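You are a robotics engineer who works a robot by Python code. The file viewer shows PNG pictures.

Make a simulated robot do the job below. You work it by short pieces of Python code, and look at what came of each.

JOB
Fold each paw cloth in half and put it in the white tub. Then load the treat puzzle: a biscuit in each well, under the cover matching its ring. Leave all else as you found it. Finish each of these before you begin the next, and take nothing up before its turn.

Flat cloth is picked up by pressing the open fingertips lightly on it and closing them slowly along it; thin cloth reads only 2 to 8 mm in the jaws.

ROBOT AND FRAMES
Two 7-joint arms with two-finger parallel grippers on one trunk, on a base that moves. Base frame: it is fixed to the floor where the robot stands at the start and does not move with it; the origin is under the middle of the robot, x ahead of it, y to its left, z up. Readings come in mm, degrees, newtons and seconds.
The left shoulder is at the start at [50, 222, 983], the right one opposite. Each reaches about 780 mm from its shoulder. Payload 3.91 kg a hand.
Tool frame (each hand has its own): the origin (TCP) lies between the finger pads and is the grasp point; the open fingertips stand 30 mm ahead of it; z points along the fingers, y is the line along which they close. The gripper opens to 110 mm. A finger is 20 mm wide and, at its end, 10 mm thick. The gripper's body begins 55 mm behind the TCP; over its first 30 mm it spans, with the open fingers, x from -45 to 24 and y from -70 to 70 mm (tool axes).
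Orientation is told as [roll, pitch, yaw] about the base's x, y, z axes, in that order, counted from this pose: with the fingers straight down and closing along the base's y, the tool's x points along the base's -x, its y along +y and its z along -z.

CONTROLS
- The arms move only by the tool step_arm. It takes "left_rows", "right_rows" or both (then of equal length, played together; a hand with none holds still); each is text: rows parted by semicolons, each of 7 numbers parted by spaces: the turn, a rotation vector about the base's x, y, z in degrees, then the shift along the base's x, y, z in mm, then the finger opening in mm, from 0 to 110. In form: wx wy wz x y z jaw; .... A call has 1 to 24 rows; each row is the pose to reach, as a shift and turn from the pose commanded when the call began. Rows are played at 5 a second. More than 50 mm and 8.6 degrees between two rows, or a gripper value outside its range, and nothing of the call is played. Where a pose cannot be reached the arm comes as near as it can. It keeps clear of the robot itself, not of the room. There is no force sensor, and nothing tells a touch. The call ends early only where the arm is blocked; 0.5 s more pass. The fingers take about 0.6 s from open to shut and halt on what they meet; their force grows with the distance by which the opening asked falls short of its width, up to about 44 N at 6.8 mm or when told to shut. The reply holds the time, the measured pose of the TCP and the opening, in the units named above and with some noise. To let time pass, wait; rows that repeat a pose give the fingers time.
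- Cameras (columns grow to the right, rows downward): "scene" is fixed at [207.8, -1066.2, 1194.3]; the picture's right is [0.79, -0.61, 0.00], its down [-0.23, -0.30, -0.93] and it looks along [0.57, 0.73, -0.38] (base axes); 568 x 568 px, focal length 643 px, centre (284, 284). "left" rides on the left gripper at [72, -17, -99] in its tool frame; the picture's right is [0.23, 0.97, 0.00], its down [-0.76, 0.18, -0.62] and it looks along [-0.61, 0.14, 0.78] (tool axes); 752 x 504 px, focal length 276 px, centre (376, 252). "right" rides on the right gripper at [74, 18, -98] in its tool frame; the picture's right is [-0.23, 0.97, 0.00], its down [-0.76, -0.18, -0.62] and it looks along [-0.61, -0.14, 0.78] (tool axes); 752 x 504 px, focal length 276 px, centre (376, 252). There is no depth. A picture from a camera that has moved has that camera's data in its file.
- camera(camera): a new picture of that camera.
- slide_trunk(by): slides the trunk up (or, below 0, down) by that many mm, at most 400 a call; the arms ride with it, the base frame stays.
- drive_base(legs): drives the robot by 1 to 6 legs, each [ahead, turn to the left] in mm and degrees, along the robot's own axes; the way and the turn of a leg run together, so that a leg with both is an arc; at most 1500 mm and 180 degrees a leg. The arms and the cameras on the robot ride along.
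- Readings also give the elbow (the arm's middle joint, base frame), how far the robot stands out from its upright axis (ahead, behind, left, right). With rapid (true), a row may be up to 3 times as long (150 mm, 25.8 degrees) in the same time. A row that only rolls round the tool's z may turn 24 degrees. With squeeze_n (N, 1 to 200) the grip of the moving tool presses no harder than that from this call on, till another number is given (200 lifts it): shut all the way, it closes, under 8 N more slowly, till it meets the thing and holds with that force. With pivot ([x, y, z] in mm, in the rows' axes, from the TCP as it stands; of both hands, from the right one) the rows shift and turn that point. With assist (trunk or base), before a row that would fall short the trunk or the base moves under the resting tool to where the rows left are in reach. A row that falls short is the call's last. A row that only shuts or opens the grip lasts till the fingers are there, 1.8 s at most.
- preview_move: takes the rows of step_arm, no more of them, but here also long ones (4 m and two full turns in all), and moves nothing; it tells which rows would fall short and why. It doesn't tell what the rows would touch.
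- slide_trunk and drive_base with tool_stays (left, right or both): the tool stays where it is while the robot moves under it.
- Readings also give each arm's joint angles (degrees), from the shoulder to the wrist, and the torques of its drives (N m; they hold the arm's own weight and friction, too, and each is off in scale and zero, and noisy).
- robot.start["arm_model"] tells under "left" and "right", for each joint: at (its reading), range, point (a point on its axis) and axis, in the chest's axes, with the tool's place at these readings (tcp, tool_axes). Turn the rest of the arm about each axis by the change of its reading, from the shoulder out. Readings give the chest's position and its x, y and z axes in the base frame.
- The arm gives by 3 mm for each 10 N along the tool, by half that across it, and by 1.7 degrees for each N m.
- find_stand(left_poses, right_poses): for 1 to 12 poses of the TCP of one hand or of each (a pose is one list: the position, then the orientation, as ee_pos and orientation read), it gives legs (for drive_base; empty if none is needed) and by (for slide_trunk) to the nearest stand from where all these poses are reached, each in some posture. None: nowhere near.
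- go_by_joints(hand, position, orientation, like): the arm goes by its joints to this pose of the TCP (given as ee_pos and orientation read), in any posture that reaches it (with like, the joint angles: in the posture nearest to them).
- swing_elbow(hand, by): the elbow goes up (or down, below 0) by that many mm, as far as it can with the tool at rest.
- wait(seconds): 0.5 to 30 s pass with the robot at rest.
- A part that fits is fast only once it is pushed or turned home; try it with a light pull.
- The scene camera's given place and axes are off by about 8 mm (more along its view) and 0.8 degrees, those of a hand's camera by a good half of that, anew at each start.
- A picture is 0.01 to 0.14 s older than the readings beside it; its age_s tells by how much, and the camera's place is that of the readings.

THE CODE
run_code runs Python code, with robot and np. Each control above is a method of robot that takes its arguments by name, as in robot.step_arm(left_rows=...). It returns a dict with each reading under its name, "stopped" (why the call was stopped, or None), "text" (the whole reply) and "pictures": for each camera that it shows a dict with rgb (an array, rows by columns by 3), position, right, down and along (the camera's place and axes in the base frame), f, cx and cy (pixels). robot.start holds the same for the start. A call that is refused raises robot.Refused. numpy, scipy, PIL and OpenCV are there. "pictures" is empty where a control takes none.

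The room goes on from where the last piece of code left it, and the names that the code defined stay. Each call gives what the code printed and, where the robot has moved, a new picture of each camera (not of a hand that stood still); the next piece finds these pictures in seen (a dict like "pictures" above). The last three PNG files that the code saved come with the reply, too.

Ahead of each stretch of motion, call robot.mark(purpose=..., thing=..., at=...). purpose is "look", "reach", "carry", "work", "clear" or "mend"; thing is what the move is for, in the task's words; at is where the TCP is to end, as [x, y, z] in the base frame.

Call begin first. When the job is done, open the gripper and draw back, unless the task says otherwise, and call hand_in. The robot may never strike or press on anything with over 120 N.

Request:
begin()

```text
The code runs in /workdir/runs/start0.
time: 0.0
left_ee_pos: [338.1, 47.5, 896.7]
left_orientation: [0.0, 0.0, 0.0]
left_gripper_width: 110.1
left_joint angles: [92.9, 23.6, -72.2, 114.0, -79.5, 106.2, -87.6]
left_joint torques: [11.82, 0.01, 5.07, -0.78, 0.14, 0.02, 0.0]
left_elbow: [330.0, 324.0, 1003.0]
right_ee_pos: [340.8, -216.3, 921.7]
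right_orientation: [0.0, 0.0, 0.0]
right_gripper_width: 110.1
right_joint angles: [87.3, 54.3, -58.8, 122.2, -74.9, 115.2, -109.1]
right_joint torques: [7.29, 0.68, 5.57, -0.58, 0.05, 0.04, -0.02]
right_elbow: [238.0, -454.0, 985.1]
trunk travel left (down, up): [-225.0, 257.0]
robot x, y, heading: [2.5, -0.9, 0.1]
stands out: [390.0, 290.0, 390.0, 520.0]
chest position: [0.0, 0.0, 983.0]
chest axes: [[1.0, 0.0, 0.0], [0.0, 1.0, 0.0], [0.0, 0.0, 1.0]]
at 0 s; pictures: scene, right, left
```

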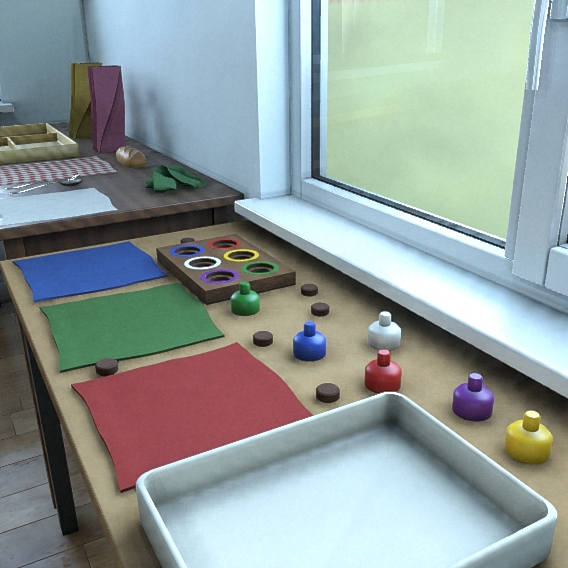

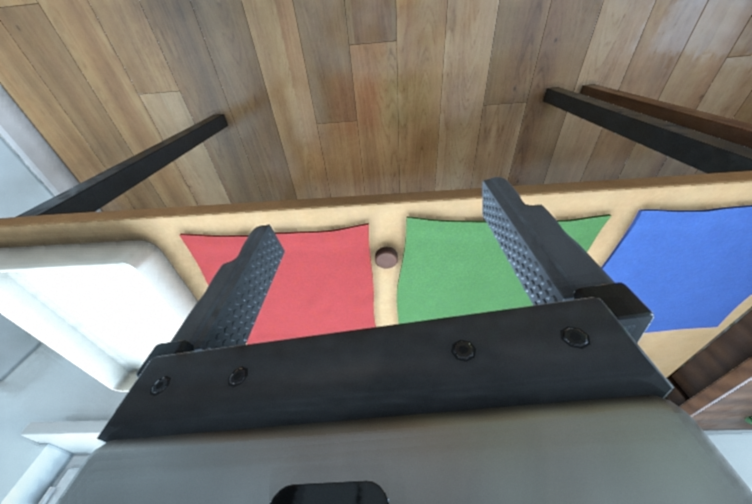

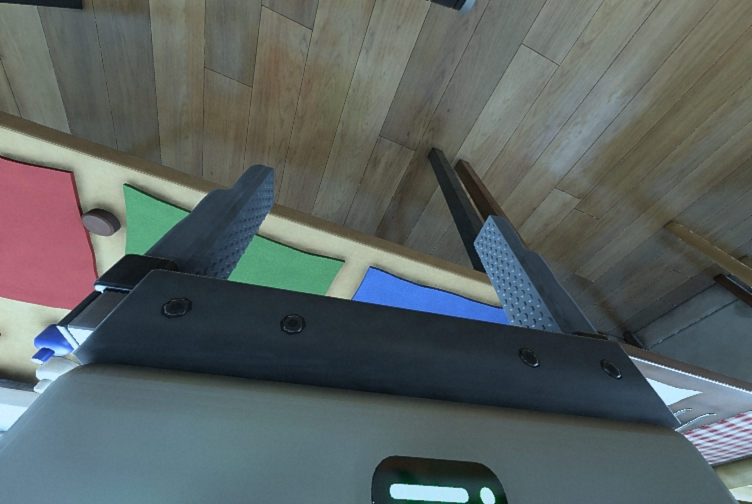

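```python
import numpy as np, cv2
from PIL import Image
S=robot.start
print(S.keys())
for k,v in S['pictures'].items():
    print(k,{a:(b if a!='rgb' else b.shape) for a,b in v.items()})
print(S['arm_model'])
P0=S['pictures']
Image.fromarray(P0['scene']['rgb']).resize((1704,1704),Image.LANCZOS).save('scene0.png')
Image.fromarray(P0['right']['rgb']).resize((1504,1008),Image.LANCZOS).save('r0.png')
Image.fromarray(P0['left']['rgb']).resize((1504,1008),Image.LANCZOS).save('l0.png')
```

```text
dict_keys(['stopped', 'text', 'time', 'left_ee_pos', 'left_orientation', 'left_gripper_width', 'left_joint angles', 'left_joint torques', 'left_elbow', 'right_ee_pos', 'right_orientation', 'right_gripper_width', 'right_joint angles', 'right_joint torques', 'right_elbow', 'trunk travel left (down, up)', 'robot x, y, heading', 'stands out', 'chest position', 'chest axes', 'pictures', 'arm_model'])
scene {'position': array([  207.8, -1066.2,  1194.3]), 'right': array([ 0.7894, -0.6138,  0.    ]), 'down': array([-0.2325, -0.2991, -0.9255]), 'along': array([ 0.5681,  0.7306, -0.3788]), 'f': 642.8, 'cx': 284.0, 'cy': 284.0, 'age_s': 0.092, 'rgb': (568, 568, 3)}
right {'position': array([ 266.6, -198.4, 1020.6]), 'right': array([2.275e-01, 9.737e-01, 3.000e-04]), 'down': array([ 0.7607, -0.1779,  0.6242]), 'along': array([ 0.6079, -0.1418, -0.7813]), 'f': 275.5, 'cx': 376.0, 'cy': 252.0, 'age_s': 0.09, 'rgb': (504, 752, 3)}
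left {'position': array([264.9,  28.8, 996. ]), 'right': array([-2.267e-01,  9.739e-01,  2.000e-04]), 'down': array([0.7612, 0.177 , 0.6238]), 'along': array([ 0.6075,  0.1417, -0.7816]), 'f': 275.5, 'cx': 376.0, 'cy': 252.0, 'age_s': 0.079, 'rgb': (504, 752, 3)}
{'left': {'at': [92.87, 23.56, -72.17, 113.99, -79.53, 106.15, -87.63], 'range': [[-66.0, 170.0], [-23.0, 147.0], [-147.0, 147.0], [2.0, 144.0], [-164.0, 164.0], [-115.0, 115.0], [-172.0, 172.0]], 'point': [[50.0, 157.8, 0.0], [50.0, 222.2, 0.0], [131.7, 257.9, 4.1], [329.8, 323.7, 20.2], [345.8, 235.5, 49.3], [338.2, 47.5, 103.7], [338.2, 47.5, 48.7]], 'axis': [[0.0, -1.0, 0.0], [-0.0501, 0.0, 0.9987], [-0.9155, -0.3997, -0.0459], [0.1699, -0.2807, -0.9446], [0.0391, 0.9598, -0.2781], [0.9992, -0.0409, -0.0006], [0.0006, -0.0001, 1.0]], 'slides': [False, False, False, False, False, False, False], 'tcp': [338.1, 47.5, -86.3], 'tool_axes': [[-1.0, -0.0004, 0.0006], [-0.0004, 1.0, 0.0001], [-0.0006, 0.0001, -1.0]]}, 'right': {'at': [87.34, 54.35, -58.8, 122.22, -74.9, 115.15, -109.14], 'range': [[-66.0, 170.0], [-23.0, 147.0], [-147.0, 147.0], [2.0, 144.0], [-164.0, 164.0], [-115.0, 115.0], [-172.0, 172.0]], 'point': [[50.0, -157.8, 0.0], [50.0, -222.2, 0.0], [102.0, -294.8, -2.4], [237.6, -454.1, 1.7], [282.6, -383.7, 45.5], [340.8, -216.3, 128.7], [340.8, -216.3, 73.7]], 'axis': [[0.0, -1.0, 0.0], [-0.0463, 0.0, -0.9989], [0.5823, -0.8126, -0.027], [-0.3808, -0.3019, 0.874], [0.2973, 0.8551, 0.4249], [-0.9445, 0.3284, -0.0001], [0.0, -0.0002, -1.0]], 'slides': [False, False, False, False, False, False, False], 'tcp': [340.8, -216.3, -61.3], 'tool_axes': [[-1.0, 0.0006, 0.0], [0.0006, 1.0, -0.0002], [0.0, -0.0002, -1.0]]}}
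at 0 s; pictures: scene0.png, r0.png, l0.png
```

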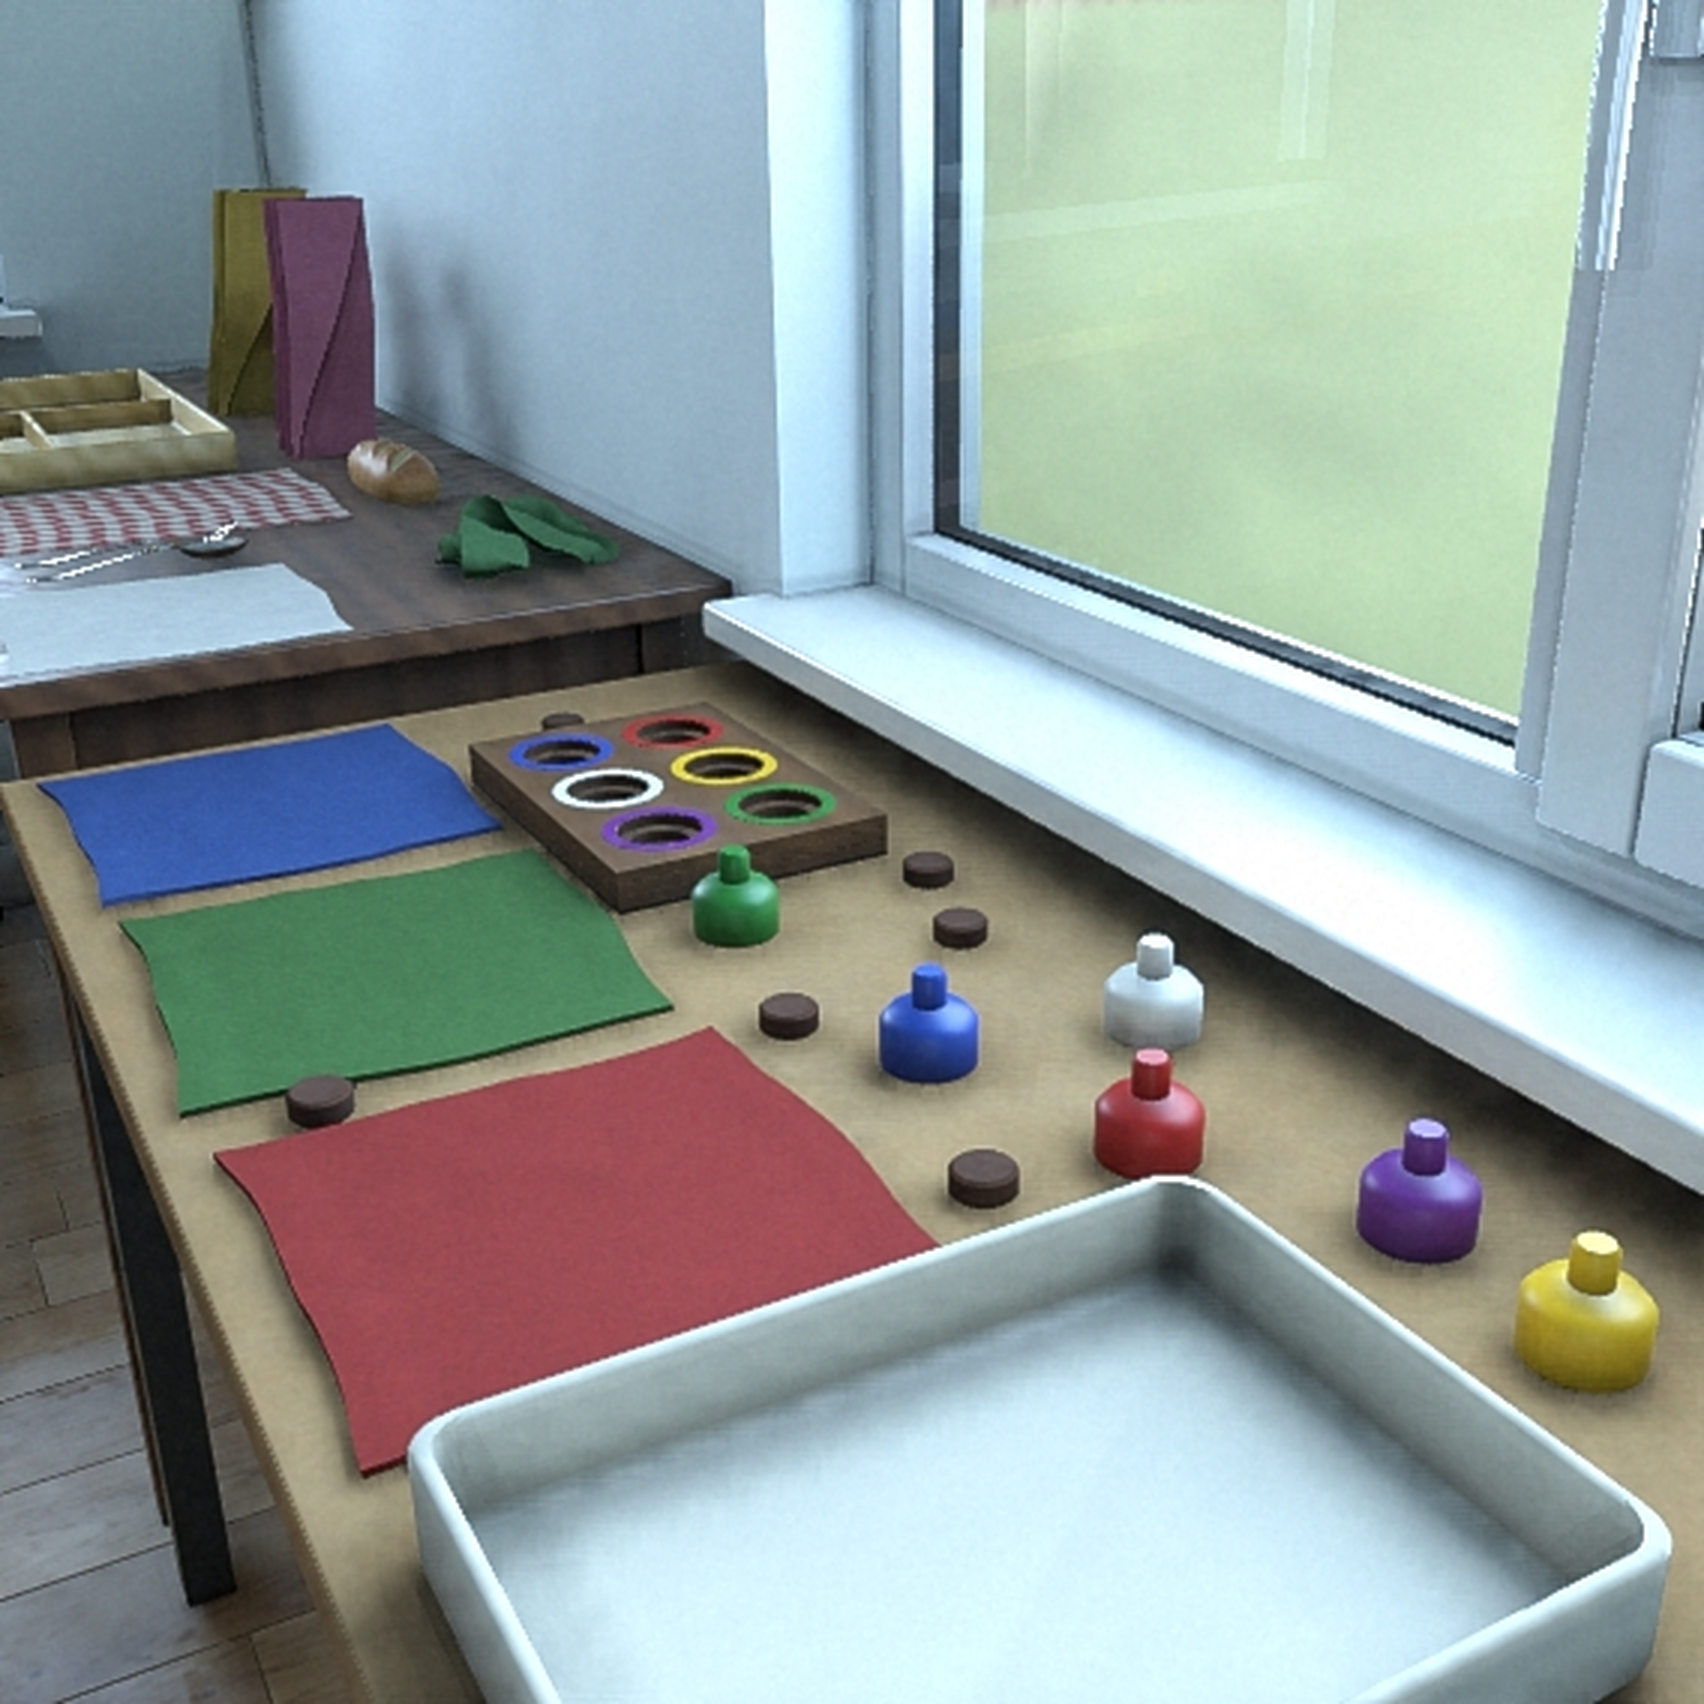

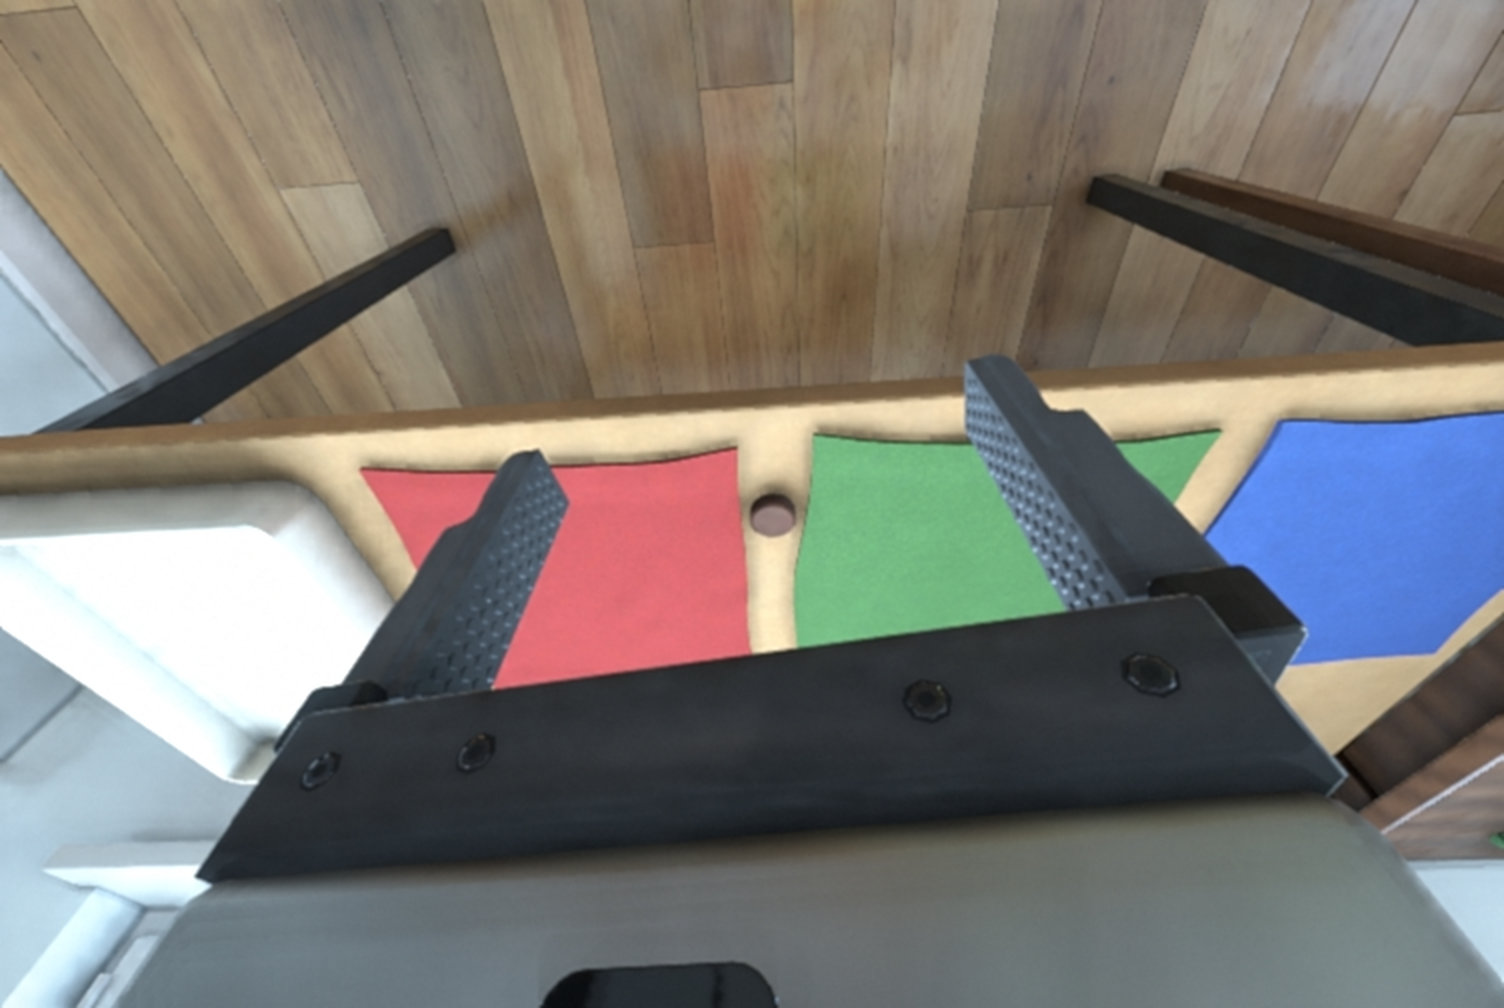

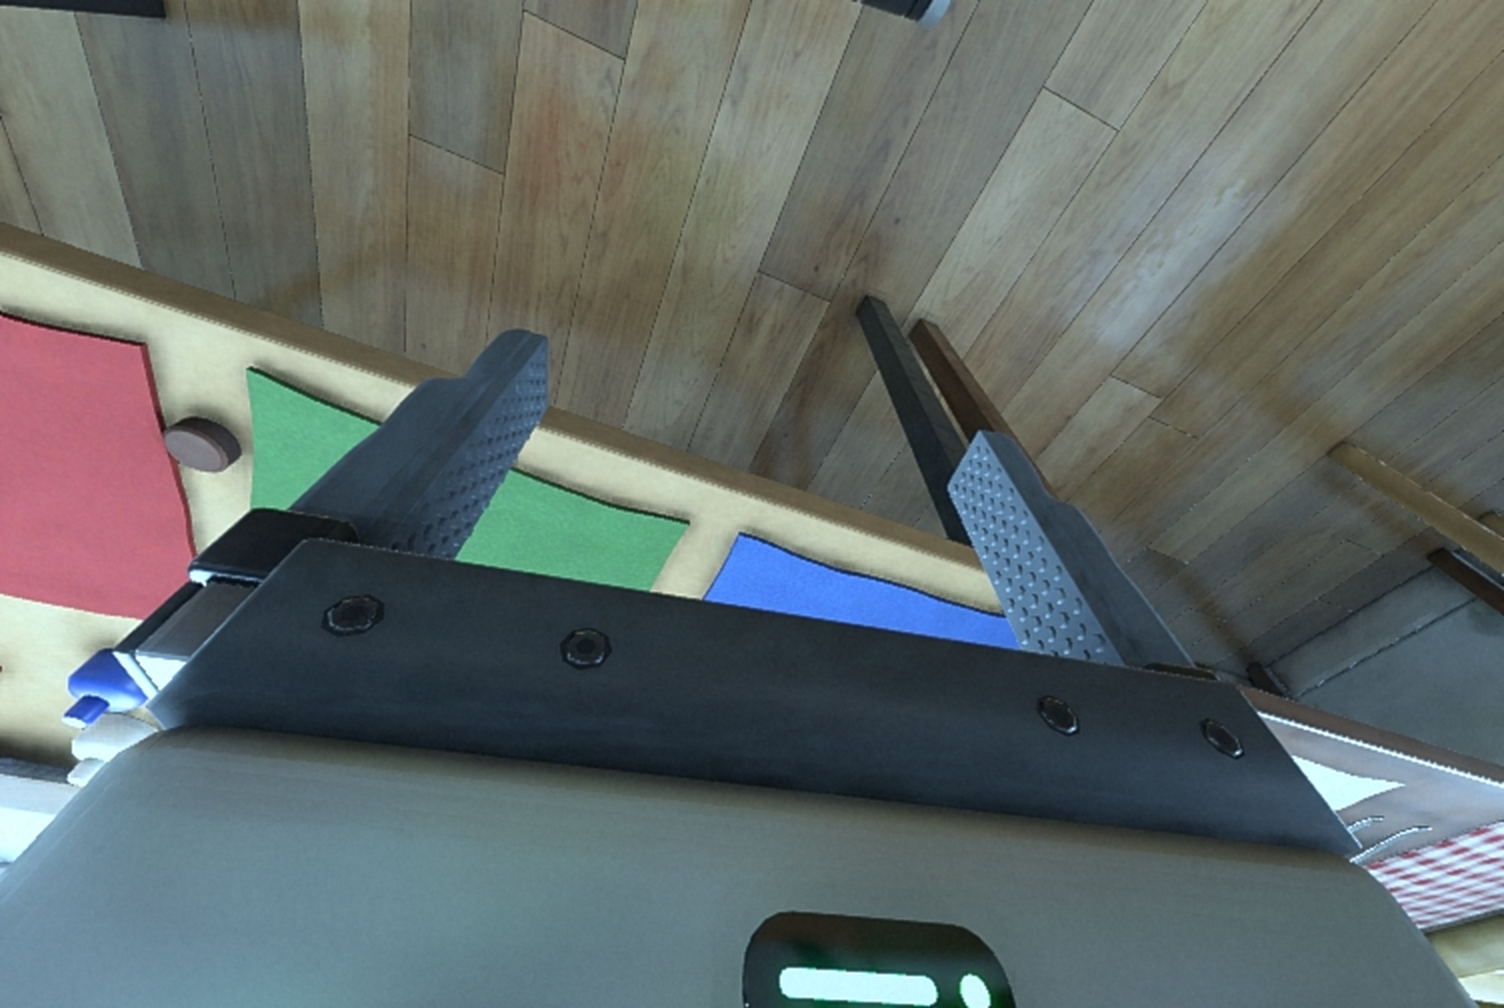

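```python
from scipy.spatial.transform import Rotation as Rot
from scipy.optimize import least_squares
def ray(p,u,v):
    d=np.array(p['along'])+ (u-p['cx'])/p['f']*np.array(p['right'])+(v-p['cy'])/p['f']*np.array(p['down'])
    return np.array(p['position'],float), d/np.linalg.norm(d)
def onz(p,u,v,z):
    o,d=ray(p,u,v); return o+d*(z-o[2])/d[2]
def proj(p,X):
    d=np.asarray(X,float)-p['position']; zz=d@p['along']
    return np.stack([p['cx']+p['f']*(d@p['right'])/zz, p['cy']+p['f']*(d@p['down'])/zz],-1)
def tri(rs):
    A=np.zeros((3,3));b=np.zeros(3)
    for o,d in rs:
        M=np.eye(3)-np.outer(d,d);A+=M;b+=M@o
    X=np.linalg.solve(A,b)
    return X,[round(float(np.linalg.norm(np.cross(X-o,d))),1) for o,d in rs]
np.set_printoptions(precision=1,suppress=True,linewidth=160)
C={'red n+':[(214,1155),(737,448),(146,343)],'green n-':[(181,1116),(815,434),(249,368)],'green n+':[(121,922),(1222,430),(690,521)],'blue n-':[(103,905),(1279,421),(740,534)],'red n-':[(362,1475),(360,468),None],'bis':[(321,1090),(772,518),(197,448)]}
for k,(s,r,l) in C.items():
    rs=[ray(P0['scene'],s[0]/3,s[1]/3),ray(P0['right'],r[0]/2,r[1]/2)]
    if l: rs.append(ray(P0['left'],l[0]/2,l[1]/2))
    print(k,*tri(rs), tri(rs[1:])[0] if l else '')
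```

```text
red n+ [ 453.4 -255.1  715.6] [1.8, 3.4, 4.1] [ 448.5 -251.3  722.1]
green n- [ 455.5 -205.4  714.8] [2.4, 4.5, 4.1] [ 448.8 -201.2  724.9]
green n+ [510.   45.7 715.5] [2.8, 5.7, 4.0] [500.9  42.3 726.4]
blue n- [511.7  80.1 715.1] [2.8, 4.8, 2.4] [504.6  76.3 724.7]
red n- [ 415.  -505.9  713.4] [0.3, 0.3] 
bis [ 511.8 -244.4  724.7] [2.7, 3.1, 3.9] [ 504.3 -240.2  731.7]
at 0 s; pictures: none, as the robot has not moved
```

```python
def topdown(p,z,x0,x1,y0,y1,s=1.0,grid=50,name=None):
    # image: up = +x, left = +y
    xs=np.arange(x1,x0,-1/s); ys=np.arange(y1,y0,-1/s)
    X,Y=np.meshgrid(xs,ys,indexing='ij')
    Pw=np.stack([X,Y,np.full_like(X,z)],-1)
    uv=proj(p,Pw).astype(np.float32)
    behind=((Pw-p['position'])@p['along'])<1
    im=cv2.remap(p['rgb'],uv[...,0]-0.5,uv[...,1]-0.5,cv2.INTER_CUBIC)
    im[behind]=0
    im=np.ascontiguousarray(im)
    if grid:
        ov=im.copy()
        for x in np.arange(np.ceil(x0/grid)*grid,x1,grid):
            r=int(round((x1-x)*s)); cv2.line(ov,(0,r),(im.shape[1],r),(255,255,255),1); cv2.putText(im,str(int(x)),(2,r-2),0,0.45,(255,255,0),1);cv2.putText(ov,str(int(x)),(2,r-2),0,0.45,(255,255,0),1)
        for y in np.arange(np.ceil(y0/grid)*grid,y1,grid):
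            c=int(round((y1-y)*s)); cv2.line(ov,(c,0),(c,im.shape[0]),(255,255,255),1); cv2.putText(im,str(int(y)),(c+2,12),0,0.45,(255,255,0),1);cv2.putText(ov,str(int(y)),(c+2,12),0,0.45,(255,255,0),1)
        im=cv2.addWeighted(im,0.7,ov,0.3,0)
    if name: Image.fromarray(im).save(name)
    return im
topdown(P0['scene'],714,300,1200,-950,500,1.2,name='top.png');
sc=P0['scene']
pts={'red n+':(214,1155),'red n-':(362,1475),'red f+':(711,1026),'green n-':(181,1116),'green n+':(121,922),'green f-':(672,1008),'green f+':(533,849),'blue n-':(103,905),'blue n+':(38,786),'blue f-':(501,827),'blue f+':(389,724),
'puz bottom near':(620,912),'puz bottom right':(886,853)}
for k,(u,v) in pts.items(): print(k,onz(sc,u/3,v/3,715))
```

```text
red n+ [ 455.  -255.5  715. ]
red n- [ 414.6 -507.6  715. ]
red f+ [ 715.2 -290.2  715. ]
green n- [ 455.8 -209.8  715. ]
green n+ [510.5  40.7 715. ]
green f- [ 710.3 -259.4  715. ]
green f+ [764.   -8.7 715. ]
blue n- [510.3  73.  715. ]
blue n+ [543.1 314.5 715. ]
blue f- [766.3  39.5 715. ]
blue f+ [802.8 289.7 715. ]
puz bottom near [ 755.7 -131.2  715. ]
puz bottom right [ 943.1 -156.8  715. ]
at 0 s; pictures: top.png
```

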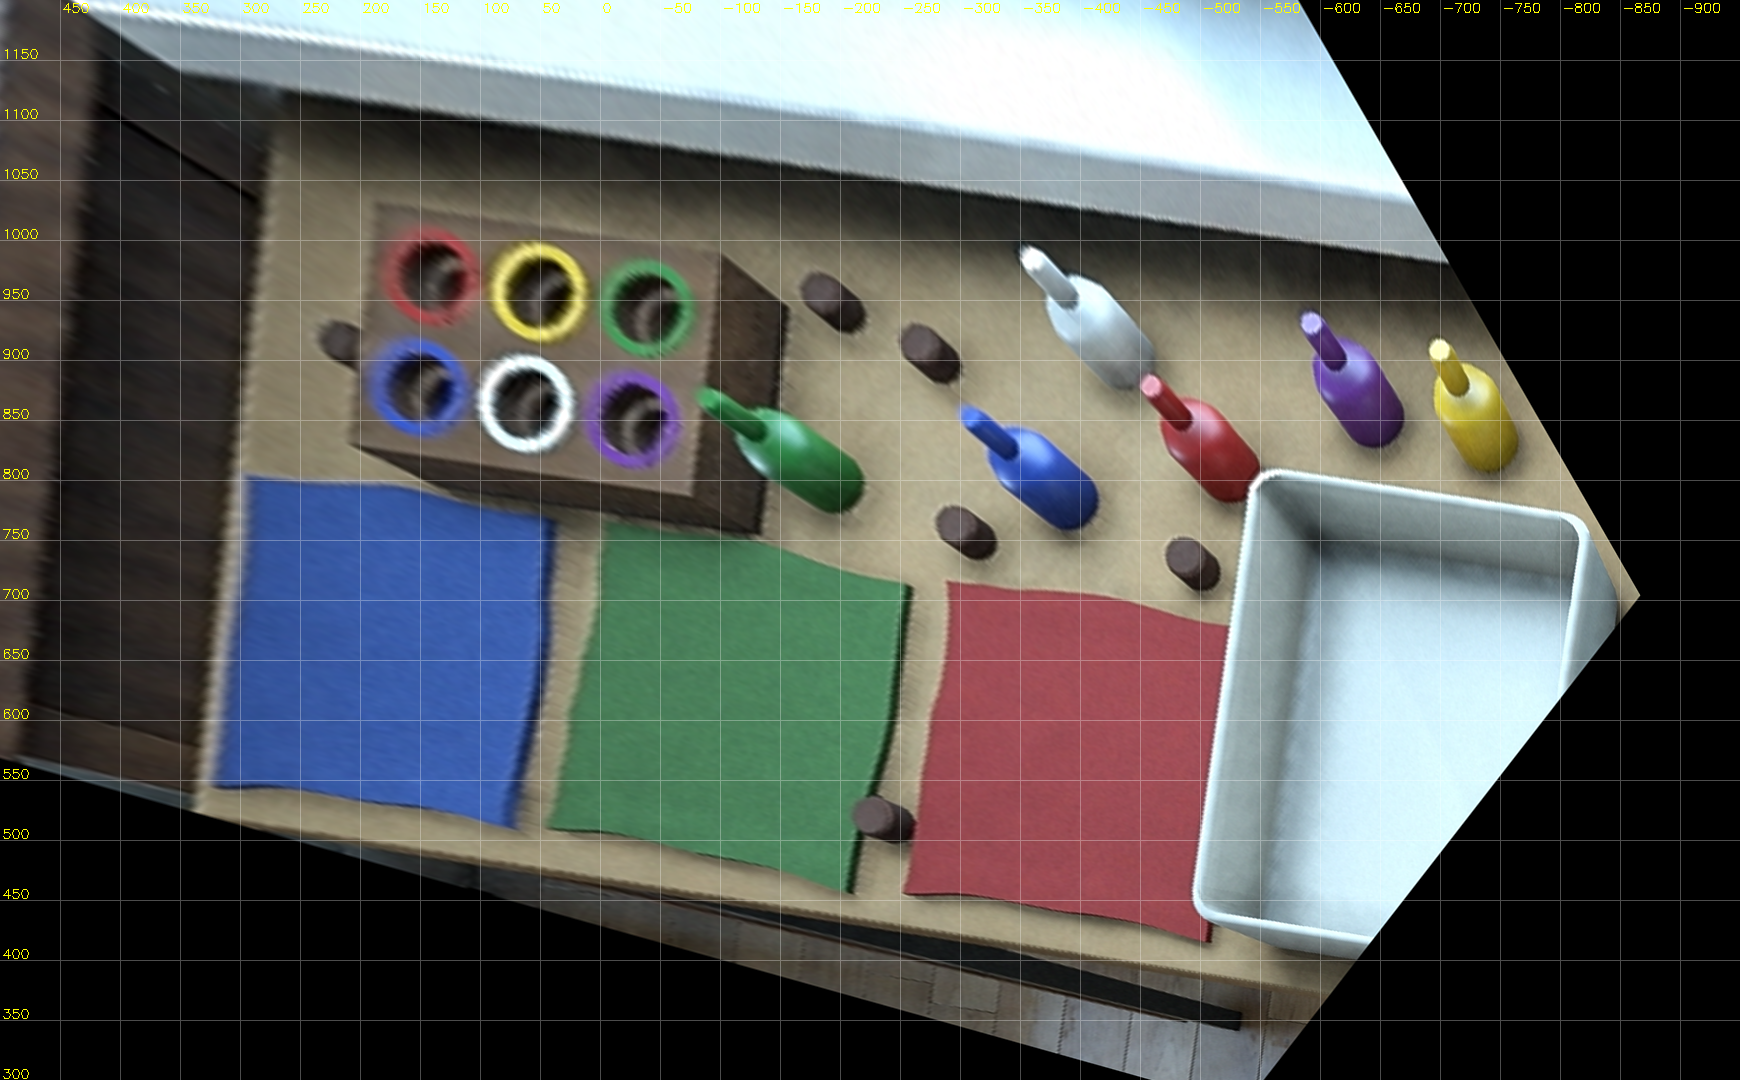

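```python
def crop(p,u0,v0,u1,v1,s,name,gamma=1.0,step=None):
    im=p['rgb'][v0:v1,u0:u1].astype(np.float32)/255
    im=(im**gamma*255).astype(np.uint8)
    im=cv2.resize(im,None,fx=s,fy=s,interpolation=cv2.INTER_CUBIC)
    if step:
        for u in range((u0//step+1)*step,u1,step):
            cv2.line(im,(int((u-u0)*s),0),(int((u-u0)*s),8),(255,255,0),1); cv2.putText(im,str(u),(int((u-u0)*s)+2,20),0,0.4,(255,255,0),1)
        for v in range((v0//step+1)*step,v1,step):
            cv2.line(im,(0,int((v-v0)*s)),(8,int((v-v0)*s)),(255,255,0),1); cv2.putText(im,str(v),(10,int((v-v0)*s)+4),0,0.4,(255,255,0),1)
    if name: Image.fromarray(im).save(name)
    return im
crop(P0['right'],0,200,220,420,6,'c1.png',gamma=3.0,step=20)
crop(sc,120,370,568,568,4,'c2.png',step=20)
crop(sc,145,225,345,325,8,'c3.png',step=20)
print('wheel',onz(P0['left'],460,10,50),onz(P0['left'],460,10,0),'dark',onz(P0['left'],82,8,100),onz(P0['left'],82,8,200))
print('legs',onz(P0['right'],222,120,0),onz(P0['right'],548,95,0),onz(P0['left'],433,152,0))
```

```text
wheel [172.2 230.3  50. ] [167.3 240.9   0. ] dark [ 382.6 -679.2  100. ] [ 369.5 -600.2  200. ]
legs [ 376.4 -765.9    0. ] [550.7 311.1  -0. ] [545.8 304.4   0. ]
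at 0 s; pictures: c1.png, c2.png, c3.png
```

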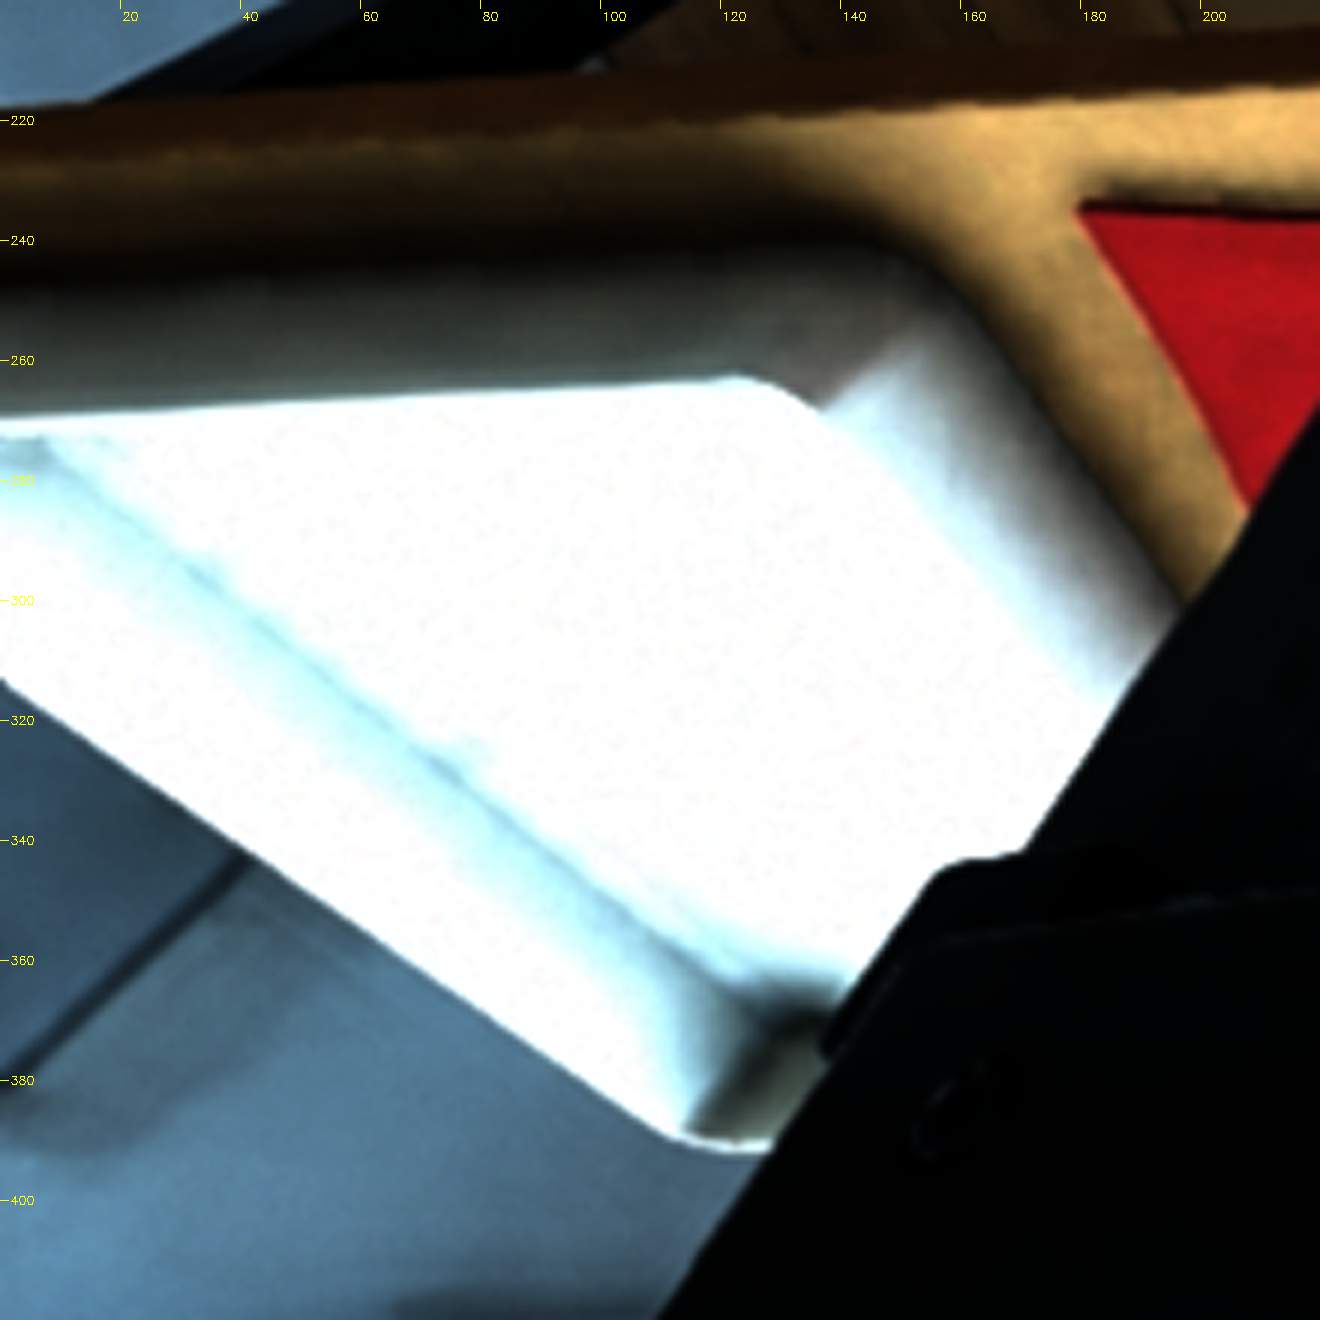

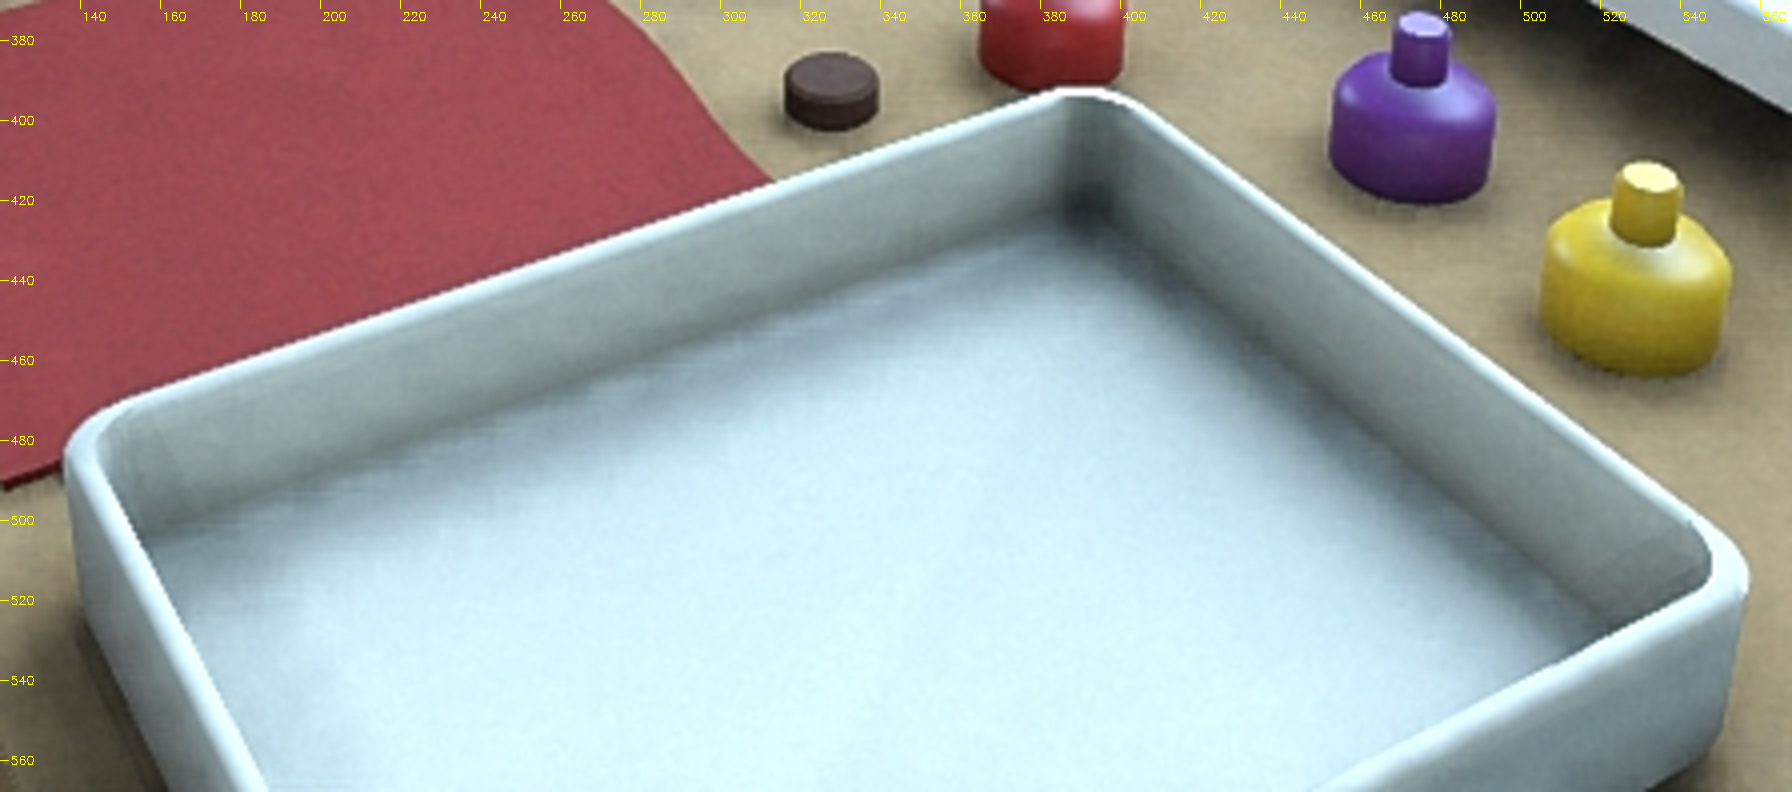

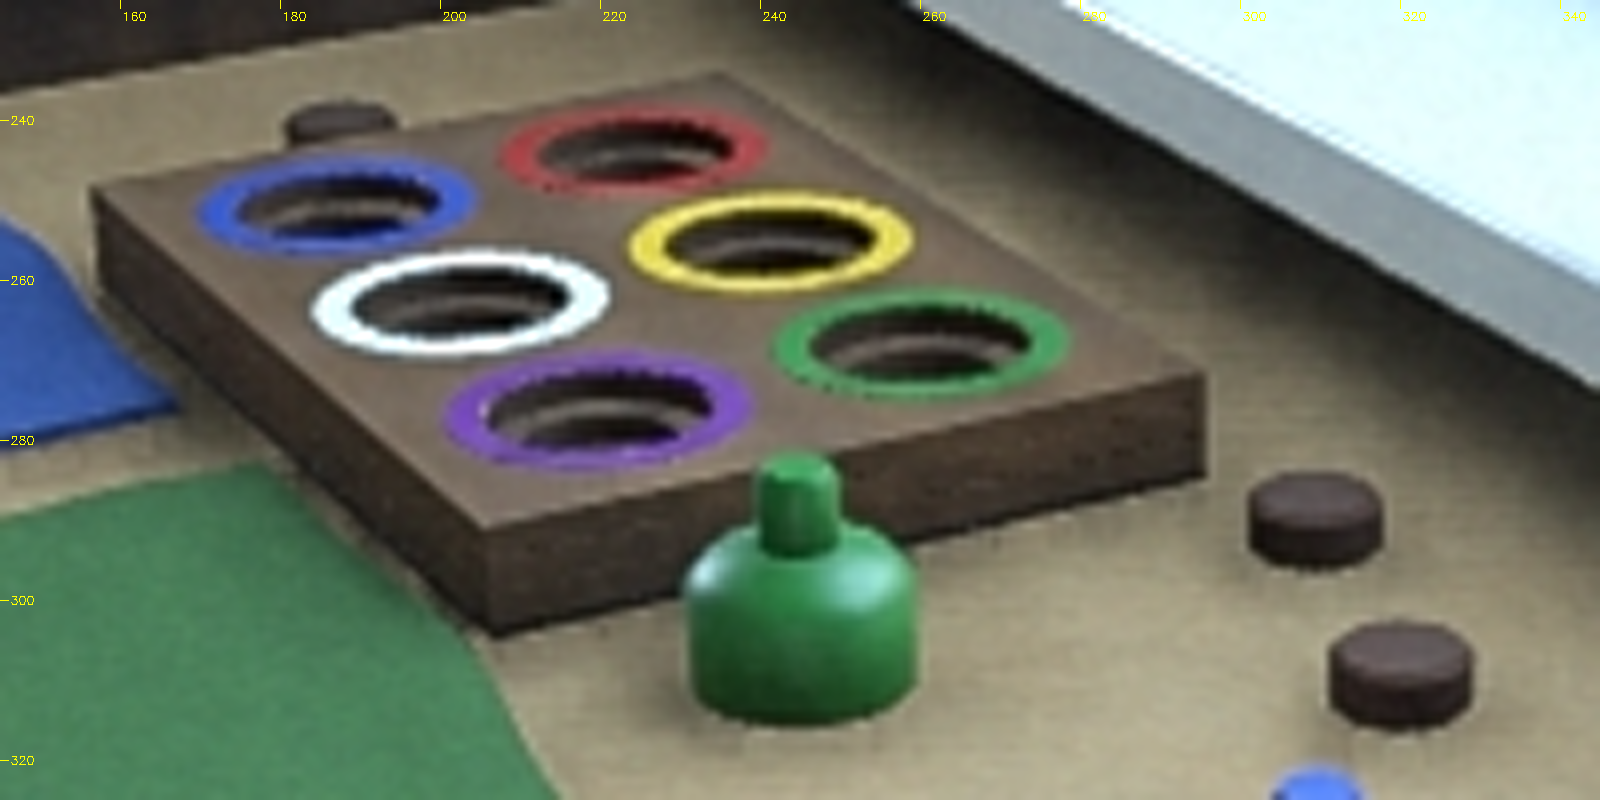

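```python
print(tri([ray(sc,553,514),ray(P0['right'],115,390)]))
print(tri([ray(sc,141,478),ray(P0['right'],129,267)]))
def height(p,ub,vb,ut,vt,z0):
    B=onz(p,ub,vb,z0); o,d=ray(p,ut,vt); t=((B-o)[:2]@d[:2])/(d[:2]@d[:2]); return B,(o+t*d)[2]-z0
print(height(sc,549,555,556,515,712),height(sc,392,422,392,394,716),height(sc,140,521,136,484,712))
print('puzzle',height(sc,207,304.5,205.5,291,712),height(sc,296,284.3,295.5,271.5,712))
for k,(u,v) in {'nl':(141,478),'fl':(393,393),'fr':(553,514),'n':(185,568),'r':(448,568),'l1':(200,455),'l2':(340,408.5),'f1':(420,408),'f2':(520,482)}.items(): print(k,onz(sc,u,v,762))
AM=S['arm_model']
def fk(side,q):
    m=AM[side]; R=np.eye(3); t=np.zeros(3); pts=[]
    for i in range(7):
        a=np.array(m['axis'][i]);a/=np.linalg.norm(a); p=np.array(m['point'][i])
        pts.append(R@p+t)
        Ri=Rot.from_rotvec(a*np.radians(q[i]-m['at'][i])).as_matrix()
        t=R@(p-Ri@p)+t; R=R@Ri
    return R@np.array(m['tcp'])+t, R@np.array(m['tool_axes']).T, pts
R0=np.diag([-1.,1,-1])
def Rof(rpy): return Rot.from_euler('xyz',rpy,degrees=True).as_matrix()@R0
def ik(side,p,Rt,q0,wreg=0.02):
    m=AM[side]; lo=np.array(m['range'])[:,0]+2; hi=np.array(m['range'])[:,1]-2
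    q0=np.clip(q0,lo+.01,hi-.01)
    def f(q):
        pp,RR,_=fk(side,q)
        return np.r_[pp-p, 200*Rot.from_matrix(RR@Rt.T).as_rotvec(), wreg*(q-q0)]
    r=least_squares(f,q0,bounds=(lo,hi))
    return r.x, np.linalg.norm(r.fun[:6])
for side,p,yaw in [('left',[400,100,-200],-90),('left',[400,100,-200],90),('right',[400,-100,-200],90),('right',[400,-100,-200],-90)]:
    q=np.array(AM[side]['at'])
    for a in np.linspace(0,1,7)[1:]:
        q,e=ik(side,np.array(AM[side]['tcp'])*(1-a)+a*np.array(p),Rof([0,0,yaw*a]),q)
    print(side,yaw,q,round(e,1),fk(side,q)[2][3])
```

```text
(array([ 701.4, -843.6,  760.5]), [3.0, 3.0])
(array([ 420.7, -554.1,  760.8]), [0.6, 0.6])
(array([ 706.7, -845.8,  712. ]), np.float64(49.03409067182429)) (array([ 746.8, -599.7,  716. ]), np.float64(41.60689714786895)) (array([ 412.5, -558.6,  712. ]), np.float64(47.743988553968165))
puzzle (array([ 758.4, -127.6,  712. ]), np.float64(27.00884097337314)) (array([ 948.9, -151.8,  712. ]), np.float64(27.14012104854237))
nl [ 419.5 -555.9  762. ]
fl [ 742.4 -601.6  762. ]
fr [ 704.2 -842.9  762. ]
n [ 396.5 -685.9  762. ]
r [ 573.7 -823.7  762. ]
l1 [ 486.6 -560.4  762. ]
l2 [ 666.3 -586.5  762. ]
f1 [ 743.2 -645.   762. ]
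f2 [ 719.8 -797.2  762. ]
left -90 [ 118.9   24.2 -125.9  121.1  -90.    59.3 -170. ] 55.6 [299.2 329.4 124.2]
left 90 [ 81.4  33.9 -81.8 109.5 -95.7  95.6 -15.2] 0.0 [305.7 371.6 -35.9]
right 90 [ 118.9   24.2 -125.9  121.1  -90.    59.2 -170. ] 55.6 [ 299.1 -329.3  124.4]
right -90 [ 75.8  32.9 -75.2 109.5 -99.  100.4 -15.8] 0.0 [ 303.6 -367.7  -58.9]
at 0 s; pictures: none, as the robot has not moved
```

```python
import time, pickle
from scipy.spatial.transform import Slerp
from scipy.interpolate import CubicSpline, PchipInterpolator
ST={'r':S}
LOG=[]   # every picture with the readings
def keep(r):
    if r.get('left_ee_pos') is not None: ST['r']=r
    for k,p in r.get('pictures',{}).items(): LOG.append((k,p,{a:b for a,b in r.items() if a not in('pictures','text','arm_model')}))
    return r
keep(S)
def pose(side):
    r=ST['r']; return np.array(r[side+'_ee_pos'],float), Rof(r[side+'_orientation']), r[side+'_gripper_width']
def rpy(R): return Rot.from_matrix(R@R0.T).as_euler('xyz',degrees=True)
def show(r=None):
    r=r or ST['r']
    print('t',r.get('time'),'stopped',r.get('stopped'),'base',r.get('robot x, y, heading'),'chest',r.get('chest position'))
    for s in('left','right'):
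        print(' ',s,r[s+'_ee_pos'],r[s+'_orientation'],'w',r[s+'_gripper_width'],'q',r[s+'_joint angles'],'elb',r[s+'_elbow'])
def ease(n,k=0.6):
    t=np.arange(1,n+1)/n
    return (1-k)*t+k*(0.5-0.5*np.cos(np.pi*t))
def rows_text(p0,Rr0,seq):
    out=[]
    for p,R,j in seq:
        w=Rot.from_matrix(R@Rr0.T).as_rotvec(degrees=True); d=np.asarray(p)-p0
        out.append(' '.join('%.2f'%v for v in [*w,*d,j]))
    return '; '.join(out)
def line(a,b,n,k=0.6):
    (p0,Ra,j0),(p1,Rb,j1)=a,b
    w=Rot.from_matrix(Rb@Ra.T).as_rotvec()
    return [(np.asarray(p0)+(np.asarray(p1)-p0)*s, Rot.from_rotvec(w*s).as_matrix()@Ra, min(110,max(0,j0+(j1-j0)*s))) for s in ease(n,k)]
for i in range(4):
    r=robot.camera(camera='scene'); print({k:r.get(k) for k in ['left_ee_pos','left_orientation','right_ee_pos','robot x, y, heading','time']})
print(r['text'])
tL=(np.array([472,283,880.]),Rof([0,0,82]),44); tR=(np.array([440,75,880.]),Rof([0,0,-98]),44)
sL=line(pose('left'),tL,16); sR=line(pose('right'),tR,16)
r=robot.preview_move(left_rows=rows_text(*pose('left')[:2],sL),right_rows=rows_text(*pose('right')[:2],sR))
print(r['text'])
```

```text
{'left_ee_pos': None, 'left_orientation': None, 'right_ee_pos': None, 'robot x, y, heading': None, 'time': None}
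{'left_ee_pos': None, 'left_orientation': None, 'right_ee_pos': None, 'robot x, y, heading': None, 'time': None}
{'left_ee_pos': None, 'left_orientation': None, 'right_ee_pos': None, 'robot x, y, heading': None, 'time': None}
{'left_ee_pos': None, 'left_orientation': None, 'right_ee_pos': None, 'robot x, y, heading': None, 'time': None}
taken
every row is in reach
at 0 s; pictures: scene
```

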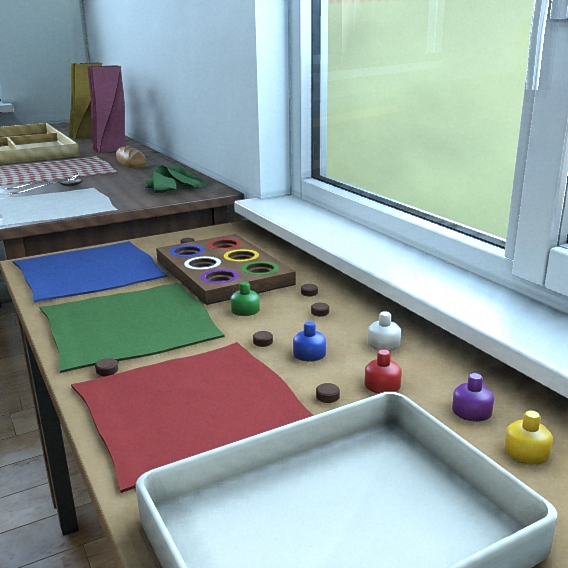

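```python
for gap in (210,195,180,160,120):
    c=np.array([456,179,880.]); u=np.array([np.sin(np.radians(8)),np.cos(np.radians(8)),0])
    a=line(pose('left'),(c+u*gap/2,Rof([0,0,82]),44),16); b=line(pose('right'),(c-u*gap/2,Rof([0,0,-98]),44),16)
    print(gap,robot.preview_move(left_rows=rows_text(*pose('left')[:2],a),right_rows=rows_text(*pose('right')[:2],b))['text'])
def Rz(a): return Rot.from_euler('z',a,degrees=True).as_matrix()
def to_chest(base,zc,p,R):
    M=Rz(-base[2]); return M@(np.asarray(p,float)-[base[0],base[1],zc]), M@R
def pair(c,ang,gap=210,tilt=0):
    # c: midpoint TCP; ang: heading of the closing axis (the pair's 'ahead'); tilt>0 leans the wrists toward +ahead
    M=Rz(ang); u=M@[0,1,0]; T=Rot.from_rotvec(u*np.radians(tilt)).as_matrix()
    return (np.asarray(c,float)+u*gap/2, T@Rof([0,0,ang+90])),(np.asarray(c,float)-u*gap/2, T@Rof([0,0,ang-90]))
qn={'left':np.array([81.4,33.9,-81.8,109.5,-95.7,95.6,-15.2]),'right':np.array([81.4,33.9,-81.8,109.5,-95.7,95.6,-15.2])}
def test(base,c,ang,tilt=0,zc=983,gap=210):
    for s,(p,R) in zip(('left','right'),pair(c,ang,gap,tilt)):
        pc,Rc=to_chest(base,zc,p,R); q,e=ik(s,pc,Rc,qn[s]); print('  ',s,pc,q,round(e,1),'elb',fk(s,q)[2][3])
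for name,base,c,ang,t in [('blue',(200,0,0),(656,179,745),-8,0),('blue up',(200,0,0),(656,179,930),-8,0),
  ('tub start',(200,-420,-58),(578,-605,900),-98.3,0),('tub end',(200,-420,-58),(553,-775,755),-98.3,0),('tub end tilt',(200,-420,-58),(553,-775,755),-98.3,20),
  ('red',(200,-420,-9),(566,-400,745),-8,0),('red up',(200,-420,-9),(566,-400,930),-8,0),('green',(200,-420,20),(610,-109,745),-11,0)]:
    print(name); test(base,c,ang,t)
```

```text
210 every row is in reach
195 every row is in reach
180 every row is in reach
160 every row is in reach
120 every row is in reach
blue
   left [ 470.6  283.  -238. ] [ 78.2  54.2 -82.7  94.3 -97.1  88.2 -58.2] 0.0 elb [236.8 451.9 -36.5]
   right [ 441.4   75.  -238. ] [  79.9   -1.2  -85.8   73.3 -100.9   91.3   -8.1] 0.0 elb [ 342.8 -196.3  -50.6]
blue up
   left [470.6 283.  -53. ] [ 95.7  50.1 -72.2  88.8 -86.5 112.3 -58.1] 0.0 elb [253.8 438.4  26.7]
   right [441.4  75.  -53. ] [ 99.4  -4.  -75.2  67.1 -86.6 106.6  -9.2] 0.0 elb [ 340.7 -182.4   53.6]
tub start
   left [425.1 302.6 -83. ] [ 90.9  60.5 -70.7 102.4 -85.  109.5 -87.5] 0.0 elb [212.8 472.    9.3]
   right [289.3 142.4 -83. ] [ 98.6 -12.9 -76.8  88.  -81.9 101.5  53. ] 0.0 elb [ 331.9 -136.7   47.1]
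tub end
   left [ 556.   191.3 -228. ] [ 82.4  29.7 -84.   67.8 -97.   89.6 -92.5] 0.0 elb [316.4 352.3 -33.4]
   right [ 420.2   31.2 -228. ] [  78.6    8.4  -83.3   87.7 -101.5   94.5   28.4] 0.0 elb [ 341.9 -246.1  -56.4]
tub end tilt
   left [ 556.   191.3 -228. ] [  84.7   12.7  -89.4   41.1  -97.2  105.3 -102.3] 0.0 elb [343.5 268.3 -27. ]
   right [ 420.2   31.2 -228. ] [ 75.2  12.2 -78.6  80.6 -86.5  89.6  17.4] 0.0 elb [ 336.3 -265.9  -71.5]
red
   left [ 356.5  182.  -238. ] [  76.    52.6  -84.1  123.4 -100.    90.2  -18.6] 0.0 elb [241.2 446.6 -45.6]
   right [ 360.2  -28.  -238. ] [  77.3   21.8  -85.9  109.9 -101.3   93.4   -3.7] 0.0 elb [ 327.  -314.5  -60.9]
red up
   left [356.5 182.  -53. ] [ 96.2  48.3 -68.8 117.5 -73.6 110.7 -16. ] 0.0 elb [259.8 432.1  30.1]
   right [360.2 -28.  -53. ] [ 98.2  19.  -72.5 104.4 -77.  107.3  -2.4] 0.0 elb [ 333.8 -301.    47. ]
green
   left [ 545.7  242.  -238. ] [ 80.8  37.3 -83.7  71.6 -97.1  88.4 -87. ] 0.0 elb [296.1 386.6 -37.4]
   right [ 437.6   62.  -238. ] [  78.8    1.6  -84.6   77.1 -102.    92.4   15.7] 0.0 elb [ 342.8 -210.6  -55.7]
at 0 s; pictures: scene
```

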